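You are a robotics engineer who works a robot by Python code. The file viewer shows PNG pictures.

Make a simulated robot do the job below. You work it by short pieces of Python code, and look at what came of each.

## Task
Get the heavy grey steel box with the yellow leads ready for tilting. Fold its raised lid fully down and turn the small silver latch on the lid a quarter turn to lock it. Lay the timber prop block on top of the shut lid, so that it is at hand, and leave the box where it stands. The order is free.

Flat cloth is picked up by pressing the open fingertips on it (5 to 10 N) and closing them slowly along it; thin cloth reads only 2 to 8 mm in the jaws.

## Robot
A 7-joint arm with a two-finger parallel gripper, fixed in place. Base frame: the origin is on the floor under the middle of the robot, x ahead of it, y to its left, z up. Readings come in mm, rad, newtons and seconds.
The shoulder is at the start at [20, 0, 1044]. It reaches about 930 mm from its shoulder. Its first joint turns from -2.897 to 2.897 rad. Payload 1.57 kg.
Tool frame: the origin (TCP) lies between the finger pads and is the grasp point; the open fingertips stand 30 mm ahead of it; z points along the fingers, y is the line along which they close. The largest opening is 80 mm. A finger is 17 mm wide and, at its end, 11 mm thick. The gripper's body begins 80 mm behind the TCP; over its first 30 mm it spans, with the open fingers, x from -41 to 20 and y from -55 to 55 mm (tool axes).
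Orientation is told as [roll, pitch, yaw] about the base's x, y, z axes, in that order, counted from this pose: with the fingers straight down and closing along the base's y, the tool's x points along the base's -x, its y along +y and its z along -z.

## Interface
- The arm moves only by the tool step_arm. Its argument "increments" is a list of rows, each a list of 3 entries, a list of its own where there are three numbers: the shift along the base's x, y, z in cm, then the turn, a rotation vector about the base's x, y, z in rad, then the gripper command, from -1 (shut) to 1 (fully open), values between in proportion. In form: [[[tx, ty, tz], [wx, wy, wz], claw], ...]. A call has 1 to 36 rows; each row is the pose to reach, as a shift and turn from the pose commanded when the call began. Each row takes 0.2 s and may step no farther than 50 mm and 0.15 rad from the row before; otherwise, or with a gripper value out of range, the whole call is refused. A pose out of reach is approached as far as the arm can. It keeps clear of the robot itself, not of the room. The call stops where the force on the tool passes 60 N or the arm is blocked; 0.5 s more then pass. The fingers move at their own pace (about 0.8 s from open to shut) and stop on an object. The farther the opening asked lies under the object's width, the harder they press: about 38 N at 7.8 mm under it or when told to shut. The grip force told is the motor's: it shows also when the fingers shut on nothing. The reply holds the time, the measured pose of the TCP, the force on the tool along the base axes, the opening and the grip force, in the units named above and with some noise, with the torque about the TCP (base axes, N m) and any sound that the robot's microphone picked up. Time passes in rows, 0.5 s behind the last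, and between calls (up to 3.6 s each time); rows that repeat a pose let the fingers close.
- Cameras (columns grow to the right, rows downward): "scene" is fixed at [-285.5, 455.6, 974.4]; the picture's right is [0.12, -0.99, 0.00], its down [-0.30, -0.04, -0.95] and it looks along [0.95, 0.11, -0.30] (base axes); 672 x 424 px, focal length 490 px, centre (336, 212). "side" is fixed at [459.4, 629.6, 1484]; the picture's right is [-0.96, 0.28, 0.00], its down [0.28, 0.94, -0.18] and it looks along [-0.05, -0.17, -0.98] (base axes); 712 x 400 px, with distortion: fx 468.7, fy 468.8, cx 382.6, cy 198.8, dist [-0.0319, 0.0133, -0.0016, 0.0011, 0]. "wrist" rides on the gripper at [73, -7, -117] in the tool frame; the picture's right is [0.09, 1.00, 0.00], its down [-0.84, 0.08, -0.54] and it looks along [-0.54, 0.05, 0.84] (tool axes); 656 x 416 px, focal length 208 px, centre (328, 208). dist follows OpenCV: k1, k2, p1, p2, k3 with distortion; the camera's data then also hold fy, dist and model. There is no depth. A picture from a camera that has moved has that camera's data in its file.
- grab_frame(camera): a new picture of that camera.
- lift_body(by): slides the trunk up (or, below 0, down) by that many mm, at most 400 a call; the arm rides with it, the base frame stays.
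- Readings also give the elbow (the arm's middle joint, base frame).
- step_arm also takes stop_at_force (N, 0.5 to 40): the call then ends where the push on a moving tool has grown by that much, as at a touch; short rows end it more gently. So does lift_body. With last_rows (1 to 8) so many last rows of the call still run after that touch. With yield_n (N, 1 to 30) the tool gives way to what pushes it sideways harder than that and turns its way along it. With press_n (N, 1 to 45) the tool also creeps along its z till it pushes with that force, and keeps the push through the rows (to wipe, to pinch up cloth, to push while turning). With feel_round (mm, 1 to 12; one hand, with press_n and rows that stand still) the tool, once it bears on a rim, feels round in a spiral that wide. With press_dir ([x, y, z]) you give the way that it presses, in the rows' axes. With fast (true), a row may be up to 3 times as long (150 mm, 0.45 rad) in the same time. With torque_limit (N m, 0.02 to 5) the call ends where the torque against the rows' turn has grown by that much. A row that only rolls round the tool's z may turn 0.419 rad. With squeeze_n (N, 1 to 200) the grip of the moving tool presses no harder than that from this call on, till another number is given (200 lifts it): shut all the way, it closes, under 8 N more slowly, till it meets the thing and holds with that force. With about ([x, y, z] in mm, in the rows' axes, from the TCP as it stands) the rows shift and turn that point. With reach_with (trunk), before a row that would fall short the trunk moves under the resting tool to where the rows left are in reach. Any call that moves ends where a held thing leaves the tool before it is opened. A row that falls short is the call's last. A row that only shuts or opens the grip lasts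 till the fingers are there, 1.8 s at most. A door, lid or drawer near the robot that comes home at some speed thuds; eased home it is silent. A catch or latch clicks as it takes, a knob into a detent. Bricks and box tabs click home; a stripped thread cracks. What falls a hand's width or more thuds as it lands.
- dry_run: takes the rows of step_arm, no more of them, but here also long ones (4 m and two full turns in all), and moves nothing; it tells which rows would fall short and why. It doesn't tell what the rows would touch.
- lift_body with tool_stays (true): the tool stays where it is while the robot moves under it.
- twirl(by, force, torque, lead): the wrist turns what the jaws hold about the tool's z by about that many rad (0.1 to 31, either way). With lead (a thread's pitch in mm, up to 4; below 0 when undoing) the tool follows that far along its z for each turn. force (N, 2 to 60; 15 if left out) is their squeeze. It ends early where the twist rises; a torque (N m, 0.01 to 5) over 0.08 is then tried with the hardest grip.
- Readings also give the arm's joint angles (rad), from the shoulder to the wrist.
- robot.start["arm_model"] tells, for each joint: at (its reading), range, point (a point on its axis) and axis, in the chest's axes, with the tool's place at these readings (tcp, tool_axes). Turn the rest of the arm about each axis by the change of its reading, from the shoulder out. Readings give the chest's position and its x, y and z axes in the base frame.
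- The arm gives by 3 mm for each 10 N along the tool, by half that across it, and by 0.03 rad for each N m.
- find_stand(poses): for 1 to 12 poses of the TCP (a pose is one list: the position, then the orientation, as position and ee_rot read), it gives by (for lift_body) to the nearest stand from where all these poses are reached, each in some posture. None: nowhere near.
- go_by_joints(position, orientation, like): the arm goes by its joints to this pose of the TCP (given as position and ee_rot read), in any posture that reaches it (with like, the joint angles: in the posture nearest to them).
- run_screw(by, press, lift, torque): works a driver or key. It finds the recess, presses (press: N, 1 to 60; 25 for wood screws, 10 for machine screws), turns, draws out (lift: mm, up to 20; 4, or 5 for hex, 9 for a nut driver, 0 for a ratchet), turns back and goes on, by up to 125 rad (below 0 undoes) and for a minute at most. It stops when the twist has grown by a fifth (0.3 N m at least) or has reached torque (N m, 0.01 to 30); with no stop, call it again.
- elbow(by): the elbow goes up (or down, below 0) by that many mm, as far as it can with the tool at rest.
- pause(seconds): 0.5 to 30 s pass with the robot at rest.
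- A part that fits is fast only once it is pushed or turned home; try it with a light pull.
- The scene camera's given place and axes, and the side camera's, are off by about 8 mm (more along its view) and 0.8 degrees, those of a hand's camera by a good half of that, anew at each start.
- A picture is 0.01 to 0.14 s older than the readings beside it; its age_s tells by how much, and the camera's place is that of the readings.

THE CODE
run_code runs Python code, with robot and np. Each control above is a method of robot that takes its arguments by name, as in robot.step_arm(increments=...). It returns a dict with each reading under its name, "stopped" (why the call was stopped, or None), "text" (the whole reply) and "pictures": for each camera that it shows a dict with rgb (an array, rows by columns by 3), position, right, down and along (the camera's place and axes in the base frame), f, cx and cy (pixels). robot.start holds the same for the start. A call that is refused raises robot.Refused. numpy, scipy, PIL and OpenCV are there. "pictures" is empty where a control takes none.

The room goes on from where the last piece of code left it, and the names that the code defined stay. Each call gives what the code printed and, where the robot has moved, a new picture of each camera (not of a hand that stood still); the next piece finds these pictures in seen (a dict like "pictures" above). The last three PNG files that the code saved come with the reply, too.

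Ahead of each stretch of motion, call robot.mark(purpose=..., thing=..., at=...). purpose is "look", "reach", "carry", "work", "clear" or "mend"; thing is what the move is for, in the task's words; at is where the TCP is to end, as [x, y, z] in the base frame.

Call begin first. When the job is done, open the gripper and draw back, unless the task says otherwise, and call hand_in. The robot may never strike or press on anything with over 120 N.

Request:
begin()

```text
The code runs in /workdir/runs/start0.
time: 0.0
position: [327.9, 344.8, 936.9]
ee_rot: [0.0, -0.001, 0.0]
ft_force: [0.0, 0.5, -0.5]
moment: [-0.03, -0.01, 0.01]
opening: 80.0
grasp_force: 0.1
joint angles: [-0.84, 0.431, 0.003, 1.845, -0.002, 0.864, 0.843]
elbow: [142.3, 135.2, 1357.1]
trunk travel left (down, up): [-224.0, 256.0]
chest position: [0.8, 0.2, 1044.9]
chest axes: [[1.0, 0.0, 0.0], [0.0, 1.0, 0.0], [0.0, 0.0, 1.0]]
at 0 s; pictures: scene, wrist, side
```

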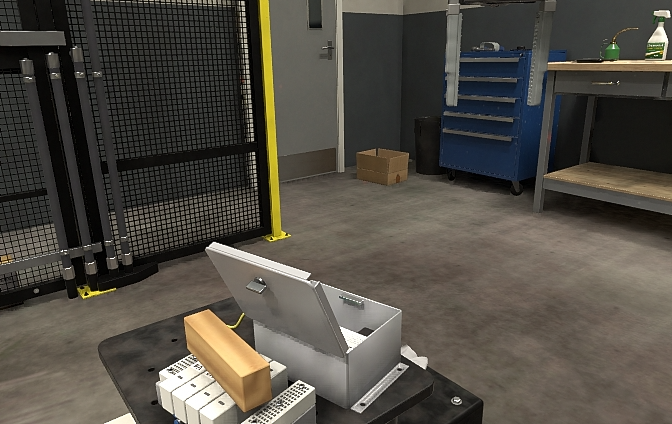

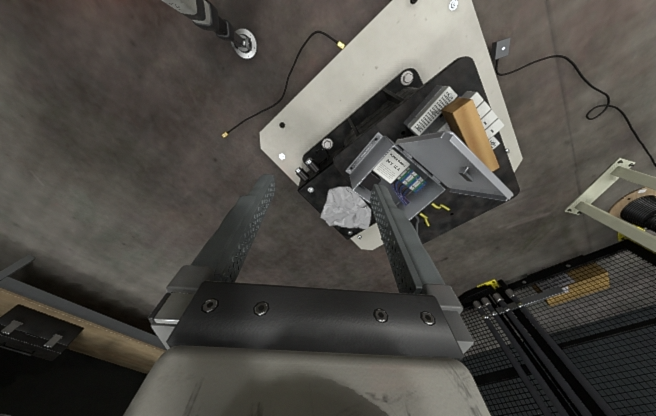

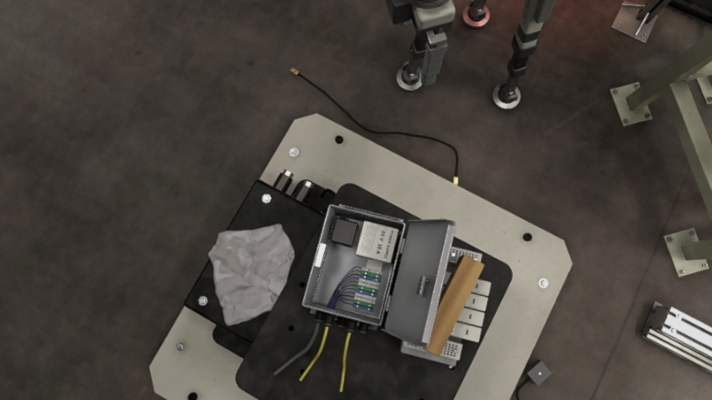

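```python
from PIL import Image
import cv2, json
S=robot.start
print({k:(v if k not in('pictures','text') else '') for k,v in S.items()})
P0=S['pictures']
for k,p in P0.items():
    print(k,{a:b for a,b in p.items() if a!='rgb'})
def crop(p,box,s,name,grid=None):
    im=Image.fromarray(np.asarray(p['rgb']).astype(np.uint8)).crop(box)
    im=im.resize((im.width*s,im.height*s),Image.BICUBIC)
    im.save(name)
crop(P0['scene'],(140,220,460,424),4,'a.png')
crop(P0['side'],(280,180,520,400),5,'b.png')
crop(P0['wrist'],(320,60,540,250),5,'c.png')
```

```text
{'stopped': None, 'text': '', 'time': 0.0, 'position': [327.9, 344.8, 936.9], 'ee_rot': [0.0, -0.001, 0.0], 'ft_force': [0.0, 0.5, -0.5], 'moment': [-0.03, -0.01, 0.01], 'opening': 80.0, 'grasp_force': 0.1, 'joint angles': [-0.84, 0.431, 0.003, 1.845, -0.002, 0.864, 0.843], 'elbow': [142.3, 135.2, 1357.1], 'trunk travel left (down, up)': [-224.0, 256.0], 'chest position': [0.8, 0.2, 1044.9], 'chest axes': [[1.0, 0.0, 0.0], [0.0, 1.0, 0.0], [0.0, 0.0, 1.0]], 'pictures': '', 'arm_model': {'at': [-0.83881, 0.43197, 0.00384, 1.84464, -0.00227, 0.86464, 0.84387], 'range': [[-2.86234, 2.86234], [-1.46608, 2.05949], [-2.56563, 2.56563], [0.03491, 2.56563], [-2.86234, 2.86234], [-2.00713, 2.00713], [-3.00197, 3.00197]], 'point': [[20.0, 0.0, -140.0], [20.0, 0.0, 0.0], [50.2, 33.6, 98.1], [141.4, 135.3, 312.6], [211.2, 213.7, 268.1], [328.2, 345.1, 118.1], [328.2, 345.1, 48.1]], 'axis': [[0.0, 0.0, -1.0], [-0.7438, 0.6684, 0.0], [0.2798, 0.3114, 0.9082], [-0.7461, 0.6658, 0.0016], [0.506, 0.5686, -0.6486], [-0.7471, 0.6647, -0.0002], [0.0003, 0.0001, -1.0]], 'slides': [False, False, False, False, False, False, False], 'tcp': [328.3, 345.1, -106.9], 'tool_axes': [[-1.0, 0.0001, -0.0003], [0.0001, 1.0, 0.0001], [0.0003, 0.0001, -1.0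]]}}
scene {'position': array([-285.5,  455.6,  974.4]), 'right': array([ 0.1179, -0.993 ,  0.    ]), 'down': array([-0.2978, -0.0353, -0.954 ]), 'along': array([ 0.9473,  0.1124, -0.2999]), 'f': 490.4, 'cx': 336.0, 'cy': 212.0, 'age_s': 0.096}
wrist {'position': array([ 255.2,  338. , 1053.3]), 'right': array([-9.240e-02,  9.958e-01,  2.000e-04]), 'down': array([0.8362, 0.0775, 0.5428]), 'along': array([ 0.5405,  0.0503, -0.8399]), 'f': 207.7, 'cx': 328.0, 'cy': 208.0, 'age_s': 0.027}
side {'position': array([ 459.4,  629.6, 1484. ]), 'right': array([-0.9586,  0.2849,  0.    ]), 'down': array([ 0.2804,  0.9433, -0.1778]), 'along': array([-0.0507, -0.1704, -0.9841]), 'f': 468.7, 'cx': 382.6, 'cy': 198.8, 'fy': 468.8, 'dist': array([-0.0319,  0.0133, -0.0016,  0.0011,  0.    ]), 'model': 'radial', 'age_s': 0.057}
at 0 s; pictures: a.png, b.png, c.png
```

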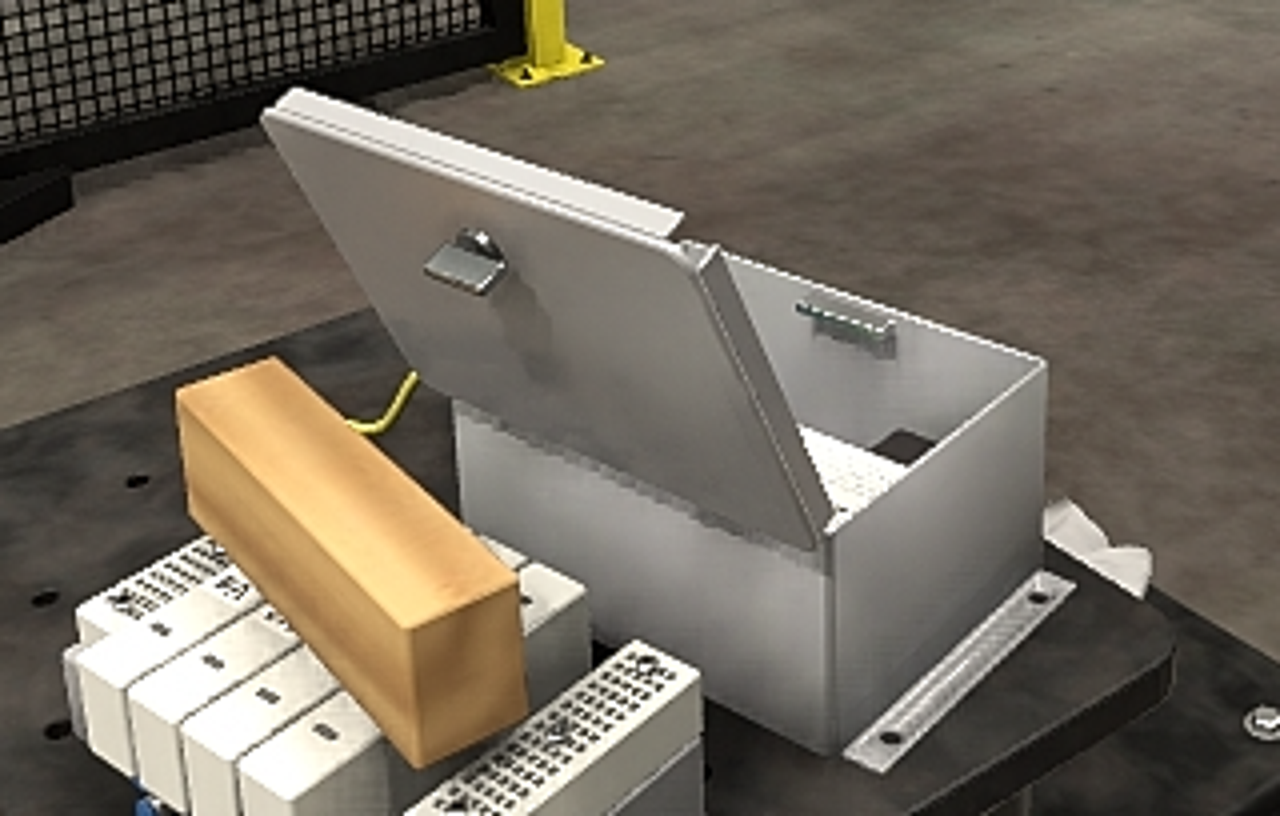

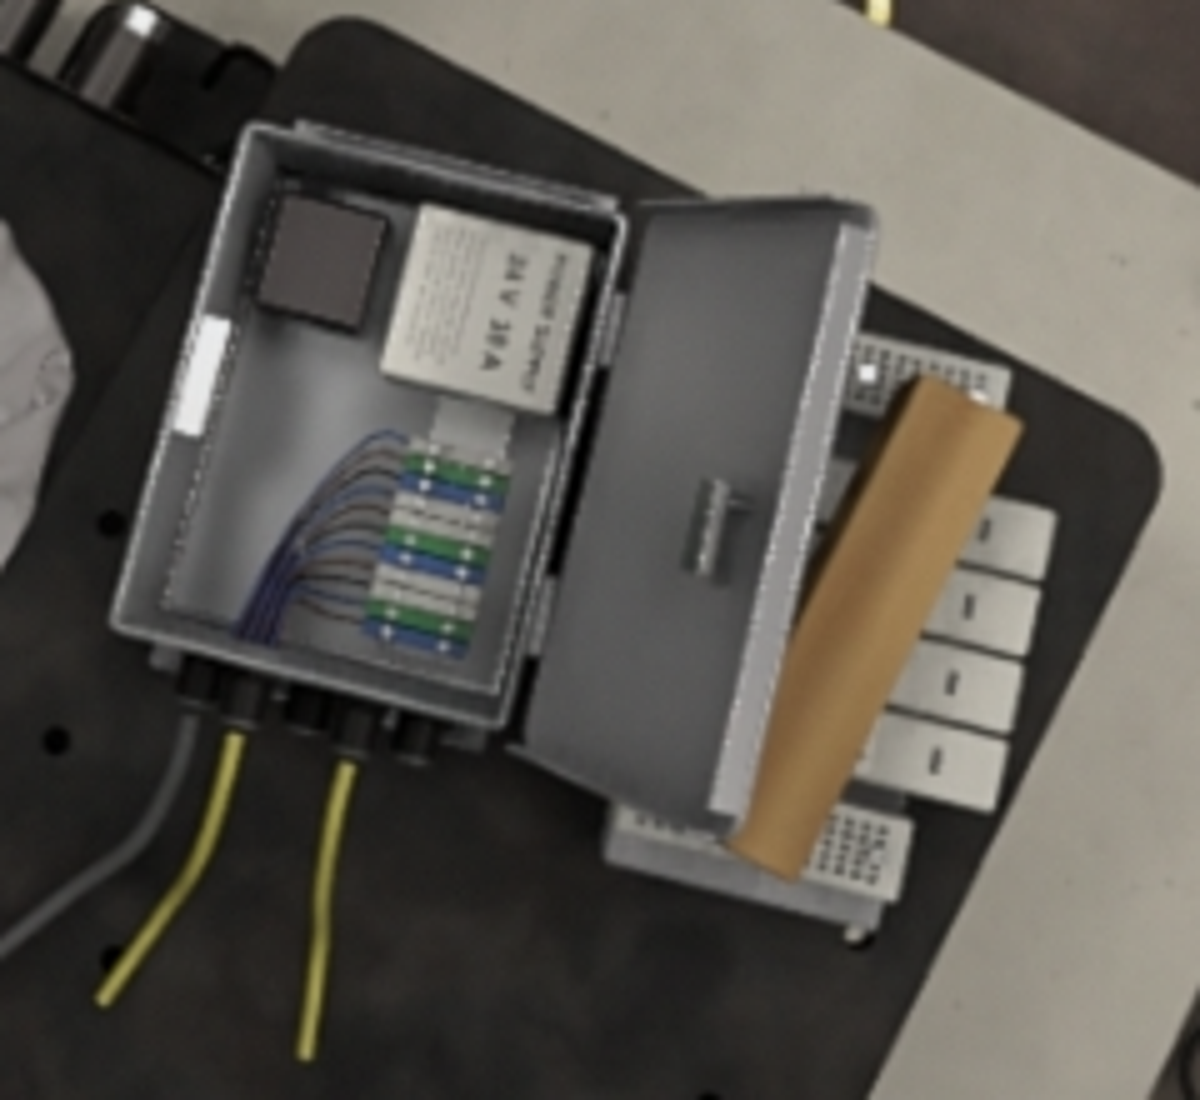

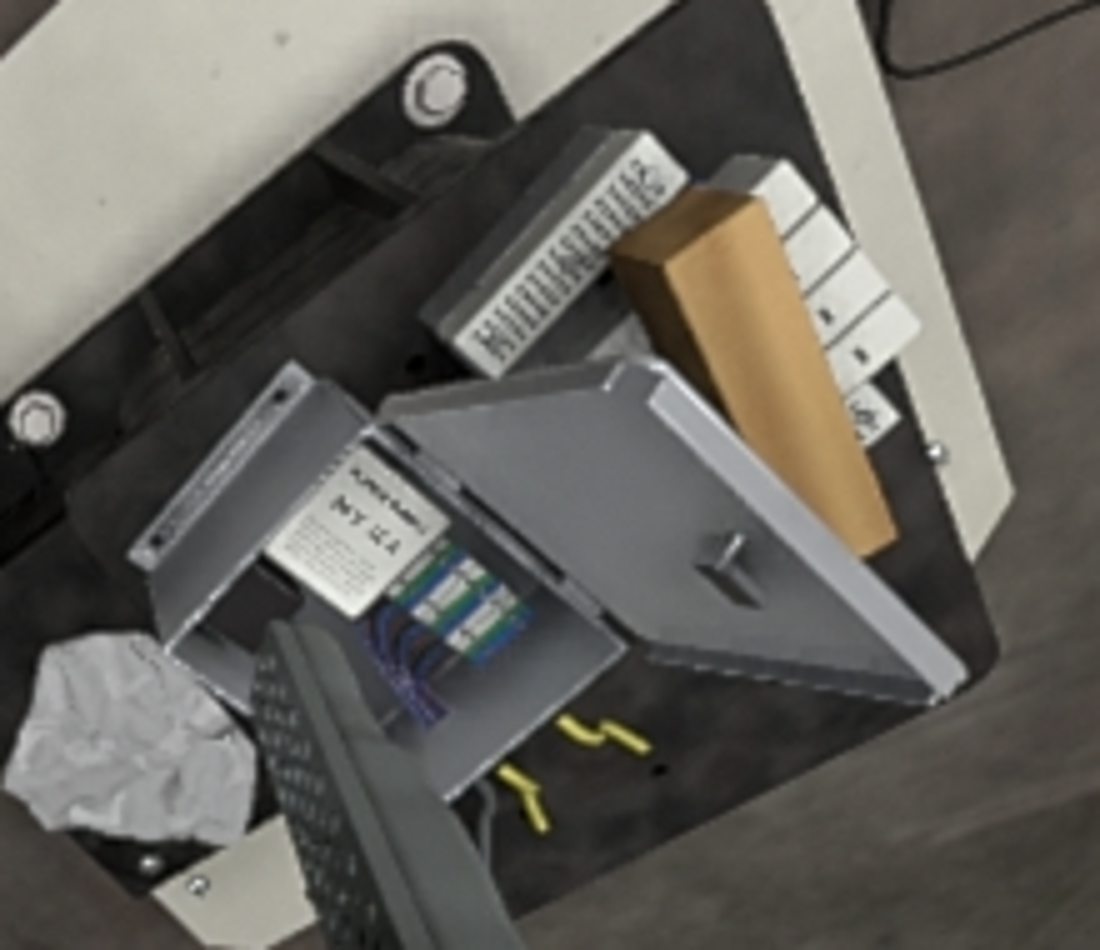

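```python
from scipy.optimize import least_squares
from scipy.spatial.transform import Rotation as Rot
def proj(p,X):
    X=np.atleast_2d(np.array(X,float))-p['position']
    x=X@p['right']/(X@p['along']); y=X@p['down']/(X@p['along'])
    if 'dist' in p and p['dist'] is not None:
        k1,k2,p1,p2,k3=p['dist']; r2=x*x+y*y; k=1+k1*r2+k2*r2*r2+k3*r2**3
        x,y=x*k+2*p1*x*y+p2*(r2+2*x*x), y*k+p1*(r2+2*y*y)+2*p2*x*y
    return np.stack([p['cx']+p['f']*x,p['cy']+p.get('fy',p['f'])*y],1)
def ray(p,uv):
    K=np.array([[p['f'],0,p['cx']],[0,p.get('fy',p['f']),p['cy']],[0,0,1.]])
    n=cv2.undistortPoints(np.array([[uv]],float),K,np.array(p.get('dist',np.zeros(5)),float))[0,0]
    d=n[0]*np.array(p['right'])+n[1]*np.array(p['down'])+np.array(p['along'])
    return np.array(p['position'],float),d/np.linalg.norm(d)
def tri(obs):
    A=np.zeros((3,3));b=np.zeros(3)
    for p,uv in obs:
        o,d=ray(p,uv);M=np.eye(3)-np.outer(d,d);A+=M;b+=M@o
    X=np.linalg.solve(A,b)
    return X,[np.round(proj(p,X)[0]-uv,1) for p,uv in obs]
def onz(p,uv,z):
    o,d=ray(p,uv);return o+d*(z-o[2])/d[2]
sc=lambda x,y:('scene',(140+x/4,220+y/4))
sd=lambda x,y:('side',(280+x/5,180+y/5))
wr=lambda x,y:('wrist',(320+x/5,60+y/5))
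pts={'A':[sc(830,533),sd(625,215),wr(375,425)],
'B':[sc(1045,362),sd(247,127),wr(165,650)],
'D':[sd(503,725),wr(627,647)],
'L1':[sc(263,115),wr(968,678)],
'L1in':[sc(293,89),sd(712,808),wr(943,696)],
'L2in':[sc(684,214),sd(842,225),wr(648,402)],
'L2':[sc(690,262),sd(875,210),wr(655,358)],
'K1':[sc(412,628),sd(1023,425),wr(757,197)],
'K2':[sc(518,575),sd(922,375),wr(665,265)],
'K3':[sc(275,357),sd(728,847)],
'K4':[sc(177,392),sd(800,880),wr(897,540)],
'K1b':[sc(417,769),wr(693,187)],
'K2b':[sc(527,712),wr(610,250)],
'h1':[sc(890,738),wr(281,397)],
'h2':[sc(1038,597),wr(155,547)],
'knob':[sc(478,250),sd(740,500)],
}
for k,o in pts.items():
    X,r=tri([(P0[c],uv) for c,uv in o]);print(k,X.round(1),r)
```

```text
A [384.9 520.6 529.1] [array([-2.4, -0.4]), array([-2.7, -1.7]), array([ 0.9, -1.7])]
B [521.7 437.4 532.9] [array([-3.2,  0.9]), array([-2.3, -4.1]), array([ 1.3, -0.4])]
D [493.2 701.8 527.5] [array([-3.9, -1.4]), array([ 2.6, -1.9])]
L1 [435.4 754.  671.5] [array([1.9, 2. ]), array([2.5, 0.9])]
L1in [430.3 736.6 686.3] [array([2.8, 1.6]), array([-4.3, -0.2]), array([ 6.3, -1.9])]
L2in [328.5 563.  687.6] [array([0.3, 1.3]), array([-3.5, -1.6]), array([ 4.4, -1.9])]
L2 [314.6 561.  678.2] [array([-1.4, -0.1]), array([-3.6, -1.3]), array([ 2.5, -2.8])]
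K1 [265.5 649.  559.3] [array([-0.3,  0.2]), array([-4.3, -0.7]), array([ 3.6, -3.5])]
K2 [296.1 619.5 561.5] [array([-0.1,  0.3]), array([-3.4, -0.8]), array([ 2.8, -2.5])]
K3 [419.5 762.4 572.2] [array([-4.8, -0.2]), array([-2.4, -3.6])]
K4 [403.  788.  563.5] [array([ 1.5, -0.3]), array([-4.8,  0. ]), array([ 4.2, -3.4])]
K1b [273.6 652.8 494.5] [array([0.2, 0.2]), array([0.1, 0.1])]
K2b [303.3 620.8 498.9] [array([-0.3, -0.2]), array([-0.2, -0. ])]
h1 [406.  495.  418.1] [array([-1.3, -0.6]), array([-0.8, -0.3])]
h2 [505.8 433.2 422.6] [array([-1.4, -0.5]), array([-0.8, -0.3])]
knob [380.2 649.6 646.3] [array([ 1.9, -0. ]), array([0.9, 1.4])]
at 0 s; pictures: none, as the robot has not moved
```

```python
def avg(cam,n=6):
    ps=[robot.grab_frame(camera=cam)['pictures'][cam] for _ in range(n)]
    p=dict(ps[-1]);p['rgb']=np.mean([q['rgb'].astype(float) for q in ps],0)
    for k in('position','right','down','along'): p[k]=np.mean([q[k] for q in ps],0)
    return p
PA={c:avg(c) for c in('scene','side','wrist')}
from PIL import ImageDraw
def zoom(p,box,s,name,marks=None,lines=None,gam=1.0,step=10):
    a=(255*(np.clip(np.asarray(p['rgb'],float),0,255)/255)**gam).astype(np.uint8)
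    im=Image.fromarray(a).crop(box)
    im=im.resize((im.width*s,im.height*s),Image.BICUBIC)
    d=ImageDraw.Draw(im)
    for x in range((box[0]//step+1)*step,box[2],step):
        d.line([((x-box[0])*s,0),((x-box[0])*s,8)],fill=(255,255,0));d.text(((x-box[0])*s-8,10),str(x),fill=(255,255,0))
    for y in range((box[1]//step+1)*step,box[3],step):
        d.line([(0,(y-box[1])*s),(8,(y-box[1])*s)],fill=(255,255,0));d.text((10,(y-box[1])*s-5),str(y),fill=(255,255,0))
    T=lambda q:((q[0]-box[0])*s,(q[1]-box[1])*s)
    for m in (marks if marks is not None else []):
        x,y=T(m);d.ellipse([x-3,y-3,x+3,y+3],outline=(255,0,0))
    for l in (lines or []):
        d.line([T(q) for q in l],fill=(0,255,0))
    im.save(name)
zoom(PA['scene'],(190,230,420,420),6,'a.png')
zoom(PA['side'],(140,40,600,400),3,'b.png',step=20)
zoom(PA['wrist'],(200,0,540,270),4,'c.png',step=20)
print({k:PA['wrist'][k] for k in('position','right','down','along')})
```

```text
{'position': array([ 255.2,  338. , 1053.3]), 'right': array([-9.240e-02,  9.958e-01,  2.000e-04]), 'down': array([0.8362, 0.0775, 0.5428]), 'along': array([ 0.5405,  0.0503, -0.8399])}
at 0 s; pictures: a.png, b.png, c.png
```

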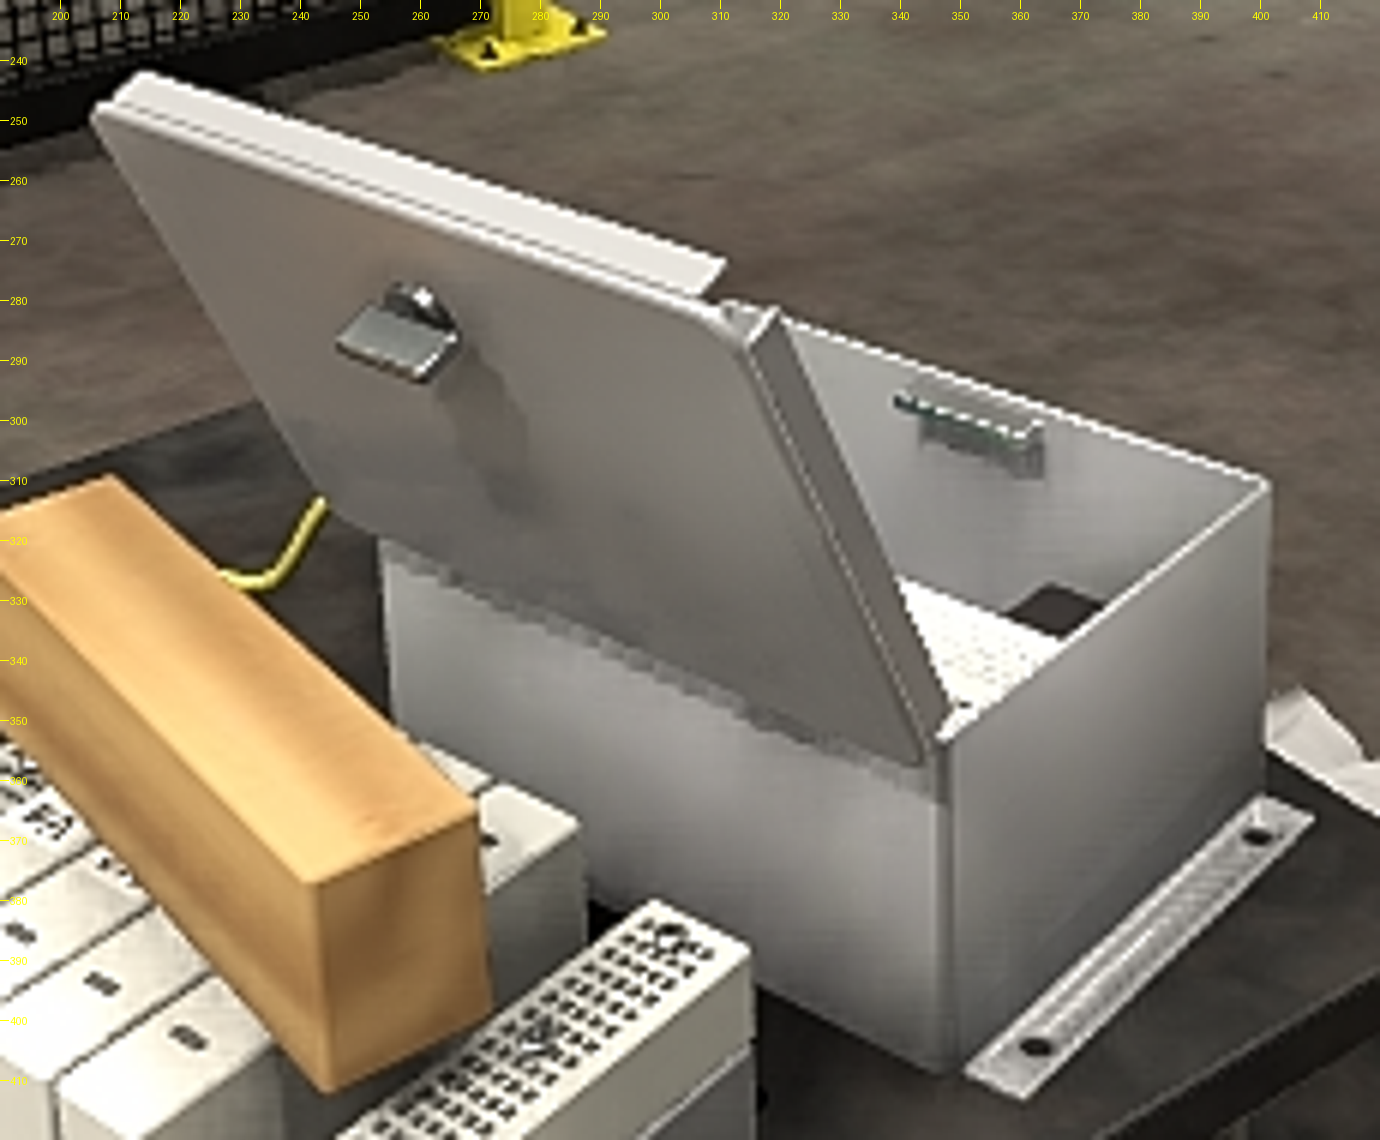

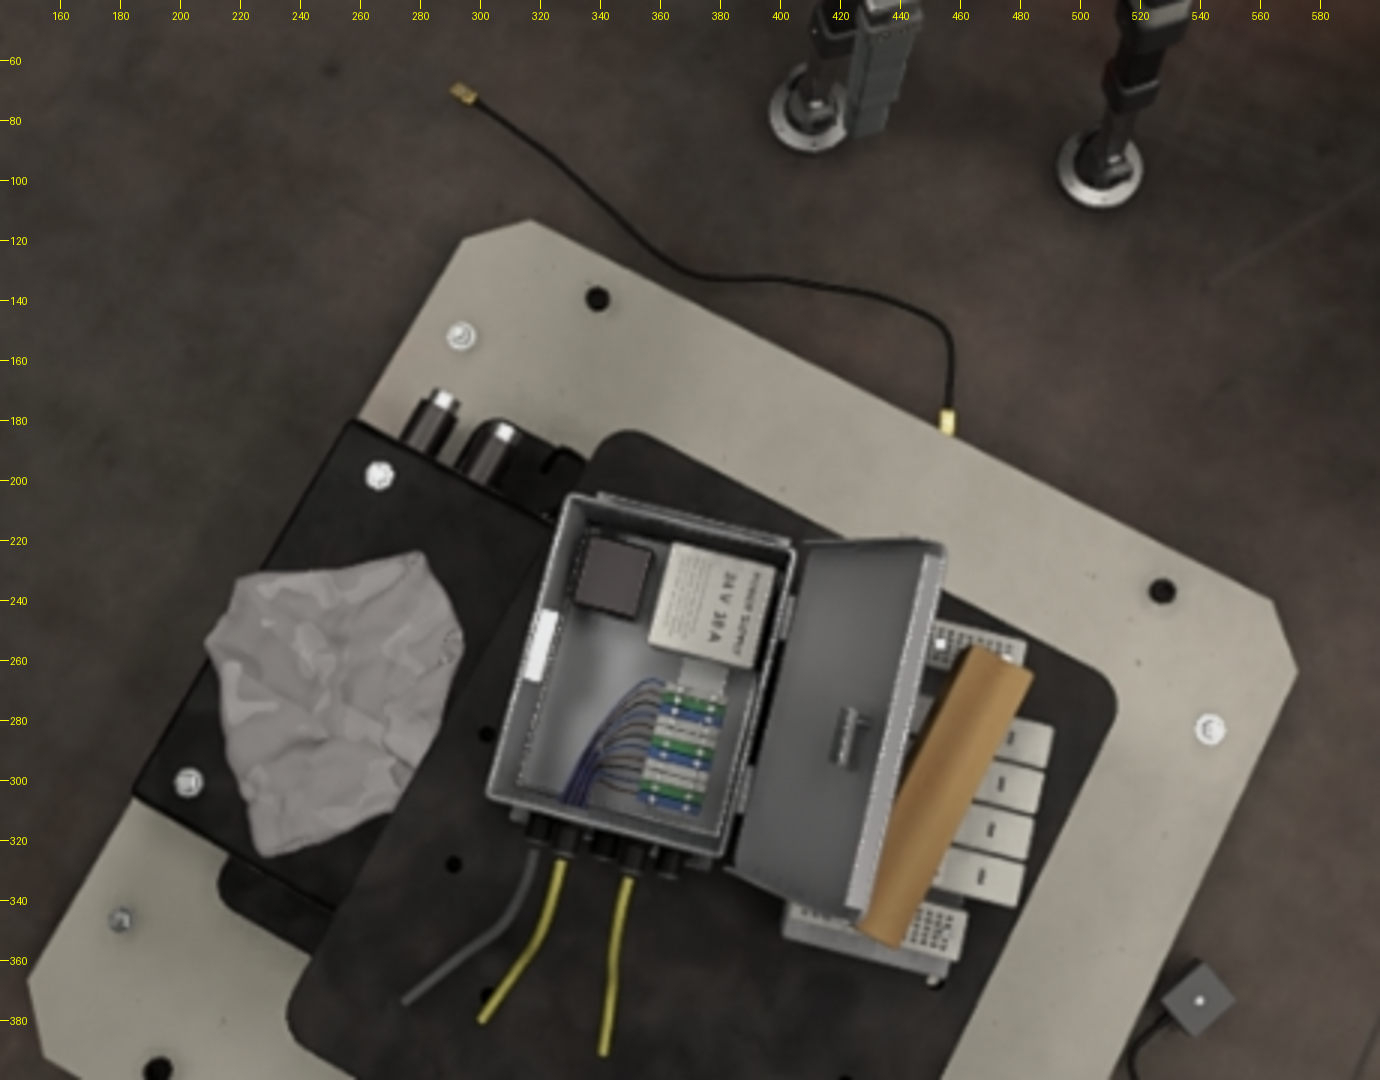

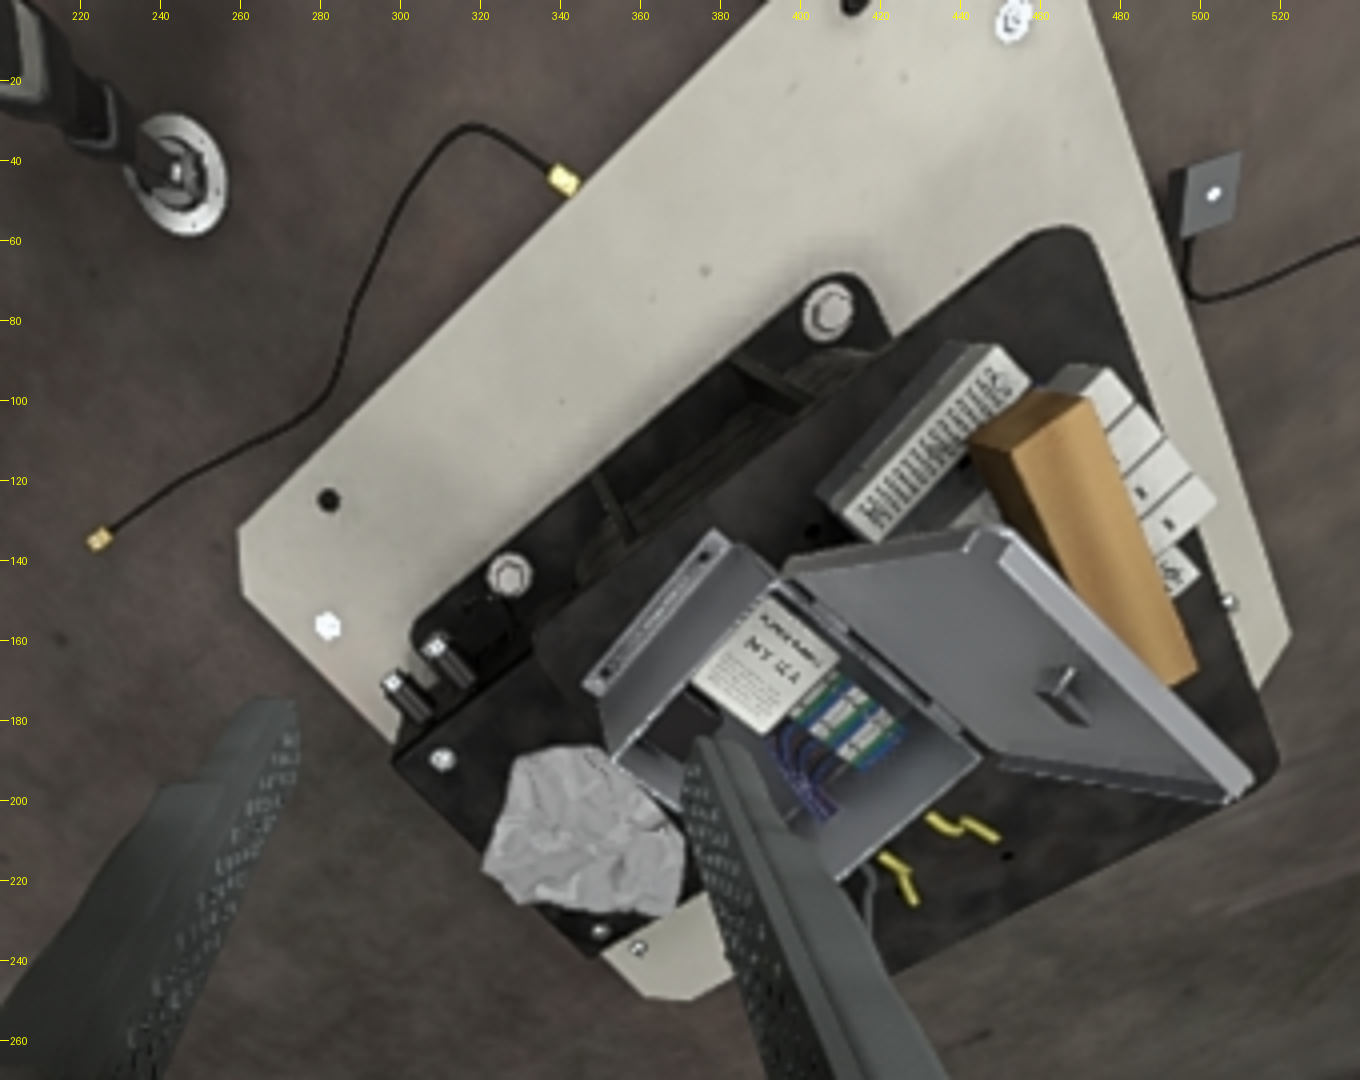

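```python
tcp=np.array(S['position'])
def fingerbox(tcp,Rm,op):
    L=[]
    for sgn in(1,-1):
        c=[tcp+Rm@np.array([x,sgn*y,30]) for x,y in[(-8.5,op/2),(8.5,op/2),(8.5,op/2+11),(-8.5,op/2+11),(-8.5,op/2)]]
        L.append(np.array(c))
    return L
R0=np.diag([-1.,1,-1])
zoom(PA['scene'],(420,0,580,130),8,'a.png',lines=[proj(PA['scene'],l) for l in fingerbox(tcp,R0,80)],gam=.7)
zoom(PA['side'],(370,0,490,110),9,'b.png',lines=[proj(PA['side'],l) for l in fingerbox(tcp,R0,80)],gam=.7)
zoom(PA['wrist'],(140,150,500,380),4,'c.png',lines=[proj(PA['wrist'],l) for l in fingerbox(tcp,R0,80)],gam=.7,step=20)
```

```text
at 0 s; pictures: a.png, b.png, c.png
```

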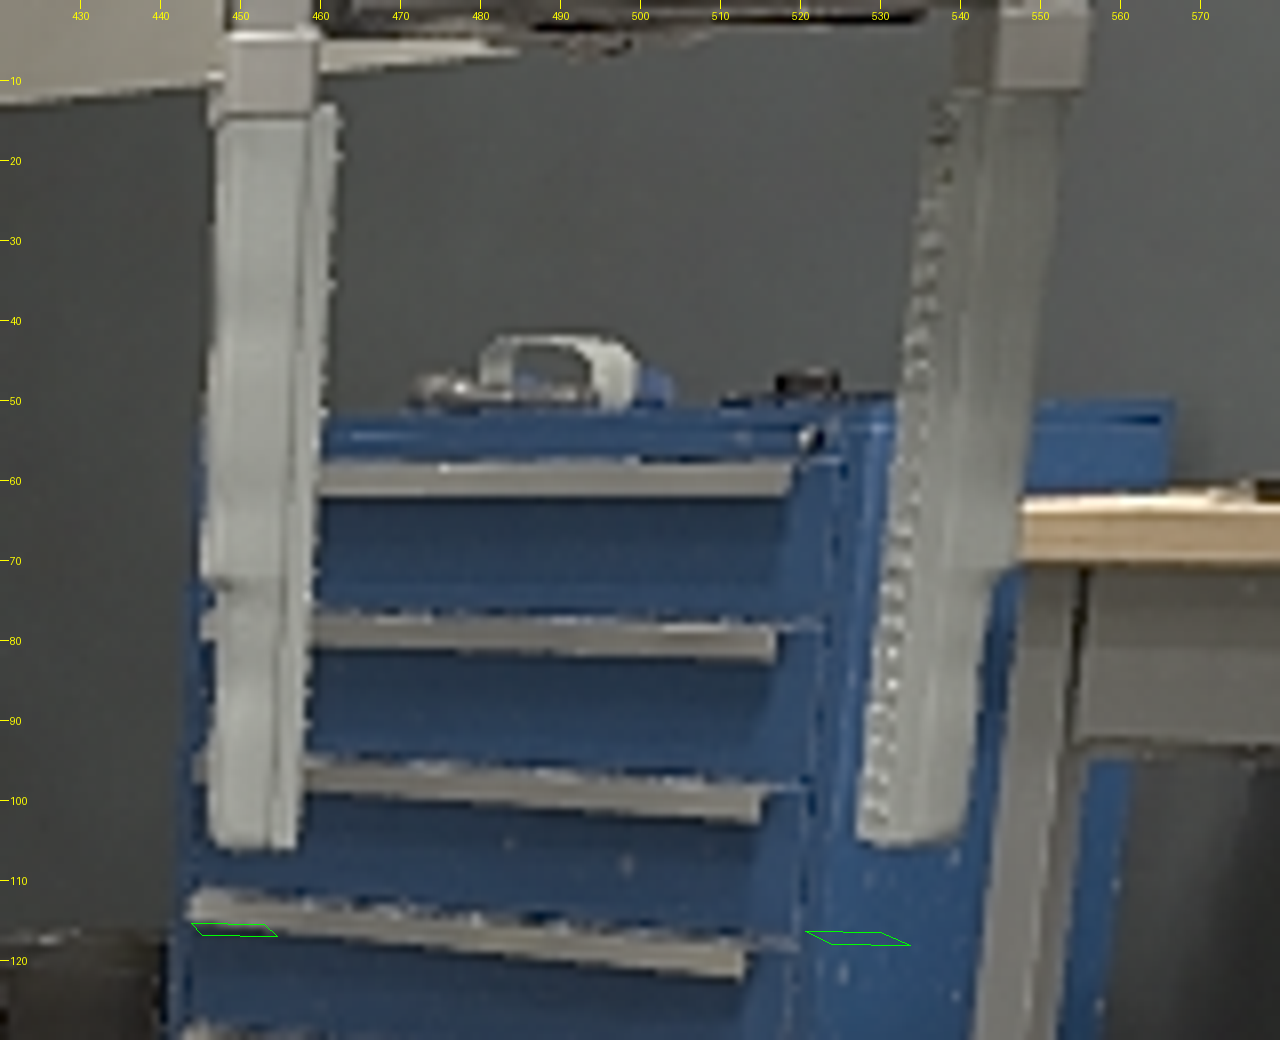

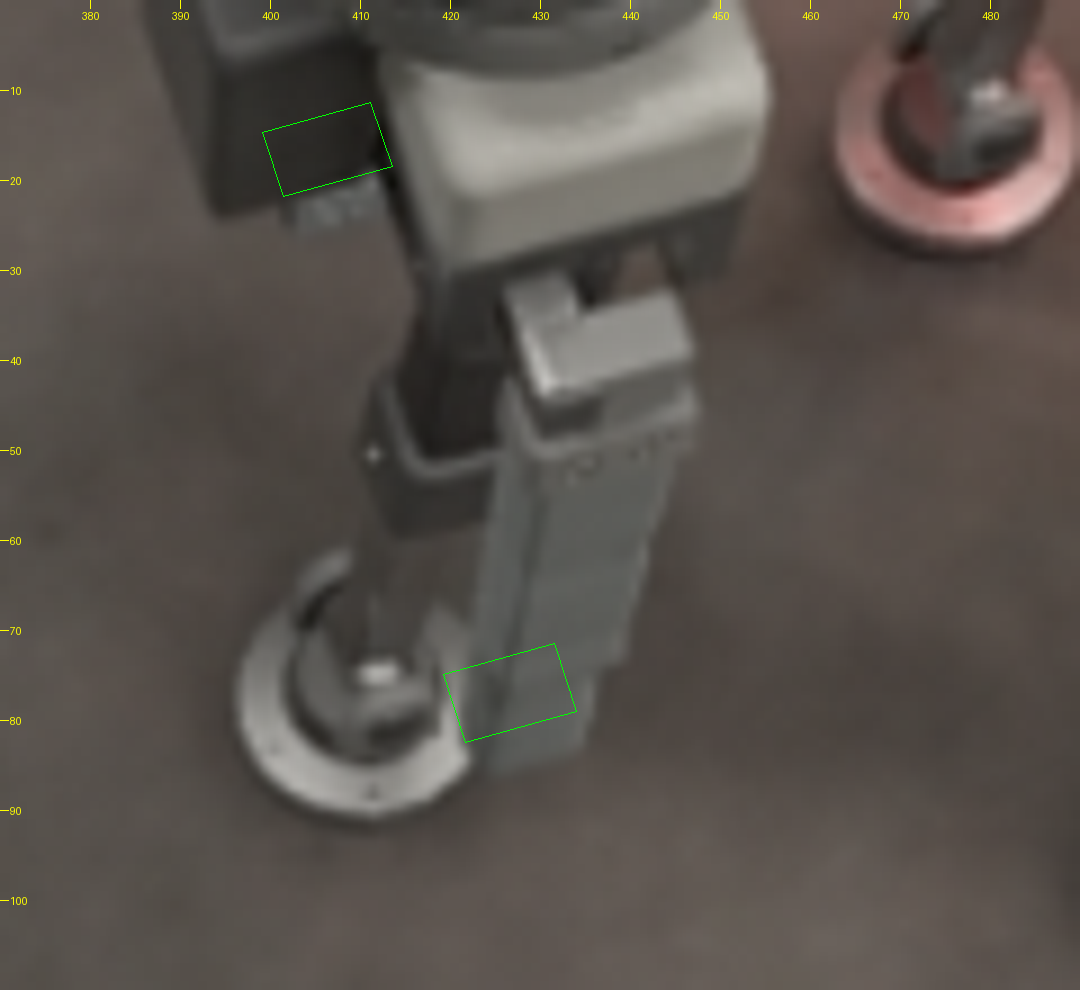

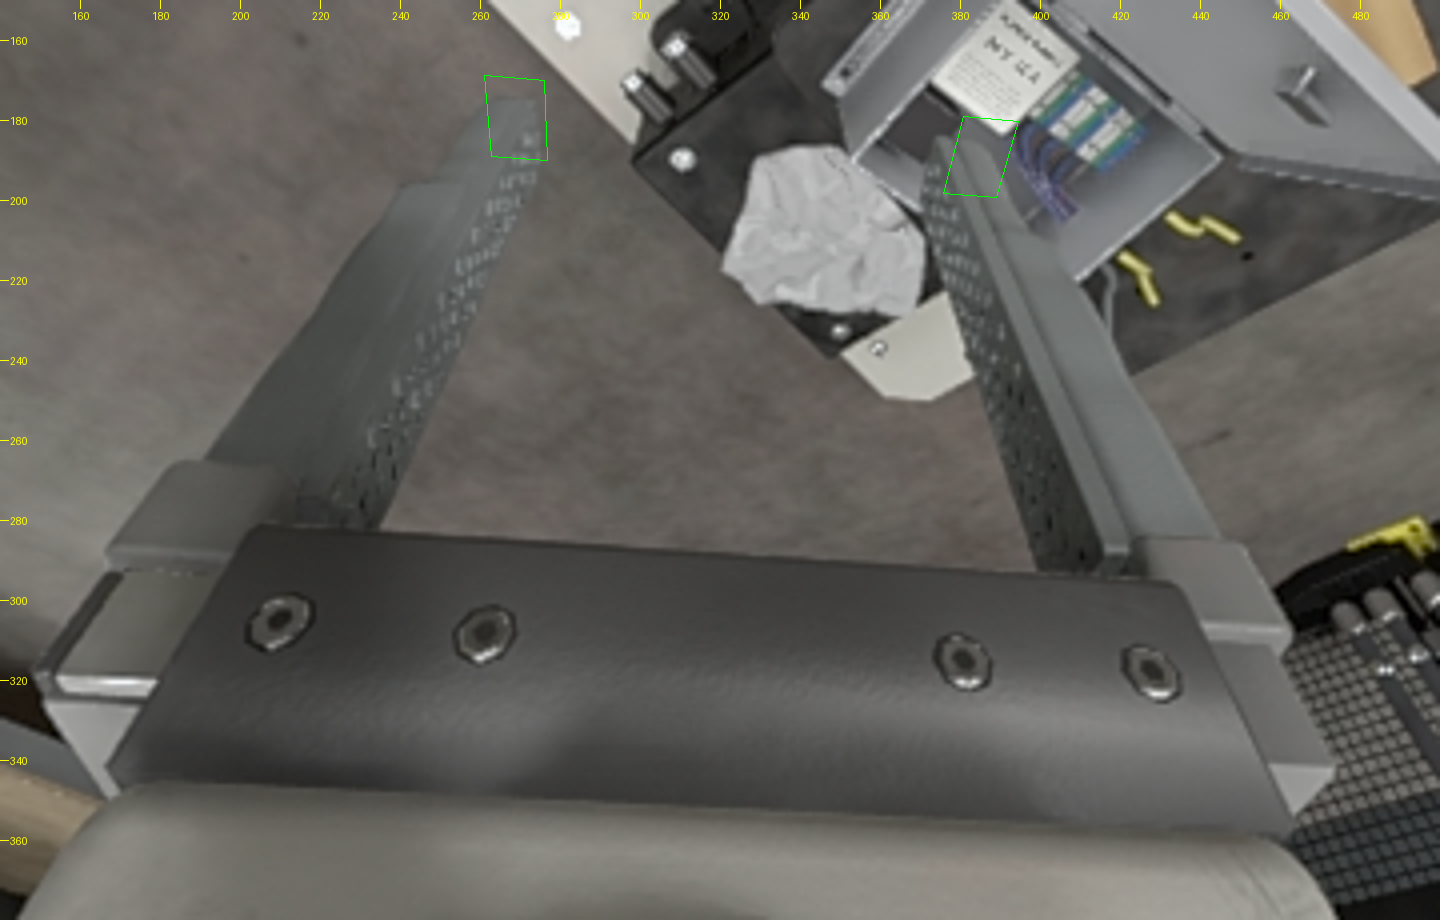

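```python
sc6=lambda x,y:('scene',(190+x/6,230+y/6))
sd3=lambda x,y:('side',(140+x/3,40+y/3))
wr4=lambda x,y:('wrist',(200+x/4,y/4))
CAMS=dict(PA)
mount=lambda c:'wrist' if c.startswith('wrist') else ('scene' if c.startswith('scene') else 'side')
pts={'A':[sc6(945,738),sd(625,215),wr(375,425)],
'B':[sc6(1269,482),sd(247,127),wr(165,650)],
'D':[sd(503,725),wr(627,647)],
'L1in':[sc6(140,72),sd(712,808),wr(943,696)],
'L2in':[sc6(727,260),sd(842,225),wr(648,402)],
'K1':[sc6(316,883),sd(1023,425),wr(757,197)],
'K2':[sc6(478,803),sd(922,375),wr(665,265)],
'K4':[sc(177,392),sd(800,880),wr(897,540)],
'K1b':[sc(417,769),wr(693,187)],
'K2b':[sc(527,712),wr(610,250)],
'h1':[sc6(1037,1047),wr(281,397)],
'h2':[sc6(1258,836),wr(155,547)],
'plug1':[sd3(463,94),wr4(99,540)],
'plug2':[sd3(947,422),wr4(563,181)],
'hole1':[sd3(597,299),wr4(329,500)],
'bolt1':[sd3(461,336),wr4(328,626)],
'bolt2':[sd3(1210,729),wr4(1012,20)],
'led':[sd3(1199,1000),wr4(1214,193)],
'pc1':[sd3(530,220),wr4(238,529)],
'pc2':[sd3(463,240),wr4(242,594)],
'bolt3':[sd3(379,475),wr4(442,760),('scene',(456.7,400.7))],
'bolt4':[sd3(188,782),wr4(600,931)],
'bolt5':[sd3(121,919),wr4(639,947)],
'lead1':[sd3(604,1054),wr4(998,838)],
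'lead2':[sd3(482,1021),wr4(915,904)],
'plc1':[sd3(1018,906),wr4(1217,499),sc(77,660)],
'plc2':[sd3(1053,728),wr4(1110,369),sc(290,802)],
'duct1':[sc6(655,900),wr4(877,541)],
'duct2':[sc6(750,950),wr4(840,510)],
}
known=[('scene',(451.5,105.3),tcp+[0,45.5,-30],1.0),('scene',(533.3,104.8),tcp+[0,-45.5,-30],1.0),
('side',(407,24.5),tcp+[0,-40,-30],1.5),('side',(429,84.2),tcp+[0,51,-30],1.0),
('wrist',(273.5,174.5),tcp+[-7.5,-40,-30],2.0),('wrist',(374.5,183.5),tcp+[-7.5,40,-30],2.0)]
def corr(p,d):
    q=dict(p);M=np.stack([p['right'],p['down'],p['along']],1)
    M2=M@Rot.from_rotvec(d[3:6]).as_matrix()
    q['position']=p['position']+M@d[:3];q['right'],q['down'],q['along']=M2.T
    return q
def BA(pts,known,extra=None,verbose=True):
    names=list(pts);X0=np.array([tri([(CAMS[c],uv) for c,uv in pts[n]])[0] for n in names])
    ms=['scene','side','wrist']
    sig={'scene':[5,5,14,.009,.009,.009],'side':[5,5,14,.009,.009,.009],'wrist':[3,3,6,.005,.005,.005]}
    def un(v): return {m:v[6*i:6*i+6] for i,m in enumerate(ms)},dict(zip(names,v[18:].reshape(-1,3)))
    def res(v):
        D,X=un(v);C={c:corr(CAMS[c],D[mount(c)]) for c in CAMS};r=[]
        for m in ms:r+=list(D[m]/sig[m])
        for n in names:
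            for c,uv in pts[n]: r+=list((proj(C[c],X[n])[0]-uv)/0.6)
        for c,uv,Xk,s in known:r+=list((proj(C[c],Xk)[0]-uv)/s)
        if extra: r+=extra(X)
        return np.array(r)
    s=least_squares(res,np.r_[np.zeros(18),X0.ravel()],loss='soft_l1',f_scale=2,x_scale='jac')
    D,X=un(s.x);C={c:corr(CAMS[c],D[mount(c)]) for c in CAMS}
    cov=np.linalg.inv(s.jac.T@s.jac);sd_=np.sqrt(np.diag(cov))[18:].reshape(-1,3)
    if verbose:
        for m in ms:print(m,D[m][:3].round(1),np.degrees(D[m][3:]).round(2))
        for i,n in enumerate(names):print(n,X[n].round(1),sd_[i].round(1),[tuple((proj(C[c],X[n])[0]-uv).round(1).tolist()) for c,uv in pts[n]])
        for c,uv,Xk,s_ in known:print(c,(proj(C[c],Xk)[0]-uv).round(1))
    return D,X,C
def extra(X):
    z=lambda n:X[n][2]
    return [(z('A')-z('B')),(z('A')-z('D')),z('L1in')-z('L2in'),z('K1')-z('K2'),z('K1')-z('K4'),z('h1')-z('h2'),z('plc1')-z('plc2'),(z('plug1')-6)/5,(z('plug2')-6)/5,z('bolt1')-z('bolt2'),z('bolt1')-z('bolt5'),z('bolt3')-z('bolt4'),z('pc1')-z('pc2')]
D,X,C=BA(pts,known,extra)
```

```text
scene [ 1.5  2.6 22.3] [-0.36 -0.13  0.94]
side [-1.4 -1.4 -6.8] [ 0.2  -0.22  0.59]
wrist [  3.3  -0.8 -10.3] [ 0.14 -0.06 -0.29]
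A [383.6 521.2 528. ] [2.1 2.1 3.4] [(-0.1, -0.1), (0.5, 0.4), (-1.0, 0.1)]
B [523.3 437.8 527.9] [2.7 1.9 3.4] [(-0.3, 0.0), (0.2, -0.4), (-0.1, 0.5)]
D [493.  701.7 528.2] [2.9 3.5 3.5] [(-0.0, 0.1), (-0.1, -0.2)]
L1in [429.6 735.7 686.6] [2.3 3.4 2.4] [(0.5, 0.1), (-0.2, 0.1), (0.6, -0.2)]
L2in [326.2 563.3 686.8] [1.7 2.  2.3] [(-0.1, 0.2), (0.1, -0.2), (-0.0, 0.2)]
K1 [263.5 648.  564. ] [2.2 2.8 3.2] [(-0.1, -0.2), (-0.4, -0.6), (0.6, -0.1)]
K2 [294.2 619.2 564.3] [2.1 2.6 3.2] [(-0.0, 0.2), (0.3, -0.1), (-0.1, 0.5)]
K4 [402.  786.9 564.6] [2.7 3.9 3.3] [(-0.0, 0.1), (-0.7, 0.3), (-0.1, -1.1)]
K1b [264.6 650.3 506.9] [2.5 3.  3.9] [(0.0, 0.0), (0.1, 0.0)]
K2b [294.1 619.7 509. ] [2.5 2.8 3.8] [(-0.2, -0.1), (-0.3, -0.2)]
h1 [399.6 498.7 421.2] [2.9 2.4 4.7] [(-0.1, 0.2), (-0.2, 0.2)]
h2 [500.8 438.2 421. ] [3.6 2.3 4.7] [(-0.0, -0.2), (-0.1, -0.3)]
plug1 [ 546.5 -145.1    6.7] [4.5 4.9 4.9] [(-0.2, 0.0), (0.1, -0.2)]
plug2 [145.1 378.2   6.9] [3.8 3.7 4.8] [(-0.2, 0.1), (-0.1, -0.2)]
hole1 [467.2 143.3  36.7] [ 4.2  5.3 15.2] [(0.1, 0.0), (-0.1, 0.1)]
bolt1 [619.3 138.4  33.7] [4.9 4.4 9.8] [(-0.1, 0.0), (0.0, -0.2)]
bolt2 [ -4.2 766.3  33.7] [5.2 5.3 9.8] [(0.0, -0.1), (0.1, 0.1)]
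led [  98.5 1011.7   38.6] [ 5.2  7.5 11.7] [(0.5, -0.0), (-0.2, 0.4)]
pc1 [512.3  33.1  31.4] [ 4.5  5.6 12.7] [(0.1, 0.0), (-0.1, 0.1)]
pc2 [589.2  33.   31.4] [ 5.   5.7 12.7] [(-0.1, -0.1), (0.2, -0.2)]
bolt3 [711.2 299.9 194.1] [4.9 3.1 7.1] [(-0.1, -0.1), (0.1, -0.1), (-0.1, 0.0)]
bolt4 [950.2 524.1 194.1] [6.9 4.  7.2] [(0.0, 0.0), (-0.0, 0.1)]
bolt5 [1107.7  623.9   33.7] [9.  5.1 9.8] [(0.1, 0.1), (-0.3, 0.2)]
lead1 [618.3 818.  427.3] [4.1 4.7 6.1] [(0.1, 0.0), (-0.1, 0.1)]
lead2 [696.7 770.1 428.3] [4.5 4.4 6.3] [(-0.2, -0.1), (0.2, -0.2)]
plc1 [312.4 794.3 503.7] [2.7 4.  3.9] [(-0.4, -0.1), (0.4, -0.0), (0.0, 0.2)]
plc2 [249.4 689.7 503.5] [2.5 3.2 3.8] [(0.2, 0.2), (-0.5, -0.4), (-0.1, -0.3)]
duct1 [361.  593.8 490.6] [2.7 2.7 4.1] [(0.0, 0.0), (0.0, 0.0)]
duct2 [345.  566.1 489.4] [2.7 2.5 4.1] [(0.4, 0.2), (0.8, 0.3)]
scene [ 0.5 -0.2]
scene [ 0.  -0.1]
side [1.3 0.2]
side [0.1 0.2]
wrist [2.1 0.5]
wrist [-0.9  0.3]
at 0 s; pictures: none, as the robot has not moved
```

```python
def boxframe(X):
    a1=np.arctan2(*(X['D']-X['A'])[[1,0]]);a2=np.arctan2(*(X['B']-X['A'])[[1,0]])+np.pi/2;a3=np.arctan2(*(X['L1in']-X['L2in'])[[1,0]])
    print(np.degrees([a1,a2,a3]));a=np.mean([a1,a2,a3])
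    v=np.array([np.cos(a),np.sin(a),0]);u=np.array([v[1],-v[0],0])
    return (X['A']+X['D'])/2,np.stack([u,v,[0,0,1.]],1)
O,Bx=boxframe(X)
tob=lambda P:(np.array(P)-O)@Bx
frb=lambda q:O+np.array(q,float)@Bx.T
for n in['A','B','D','L1in','L2in','K1','K2','K4','h1','h2','duct1','duct2']:print(n,tob(X[n]).round(1))
print('C',tob(onz(C['side'],sd(113,625)[1],528)).round(1))
zoom(PA['scene'],(238,268,278,302),28,'a.png',step=2)
zoom(PA['side'],(370,210,470,355),8,'b.png',gam=.7,step=5)
zoom(PA['wrist'],(385,120,525,215),10,'c.png',gam=.7,step=5)
```

```text
[58.77621395 59.1339053  59.05090233]
A [-4.000e-01 -1.055e+02 -1.000e-01]
B [ 162.3 -105.1   -0.3]
D [4.000e-01 1.055e+02 1.000e-01]
L1in [-71.5 102.  158.5]
L2in [-71.3 -99.1 158.7]
K1 [-168.7  -58.7   35.9]
K2 [-127.5  -67.6   36.2]
K4 [-121.5  131.7   36.5]
h1 [  24.9 -116.6 -106.9]
h2 [ 142.7 -116.3 -107.1]
duct1 [-57.2 -55.  -37.5]
duct2 [-56.7 -86.9 -38.7]
C [ 1.622e+02  1.054e+02 -1.000e-01]
at 0 s; pictures: a.png, b.png, c.png
```

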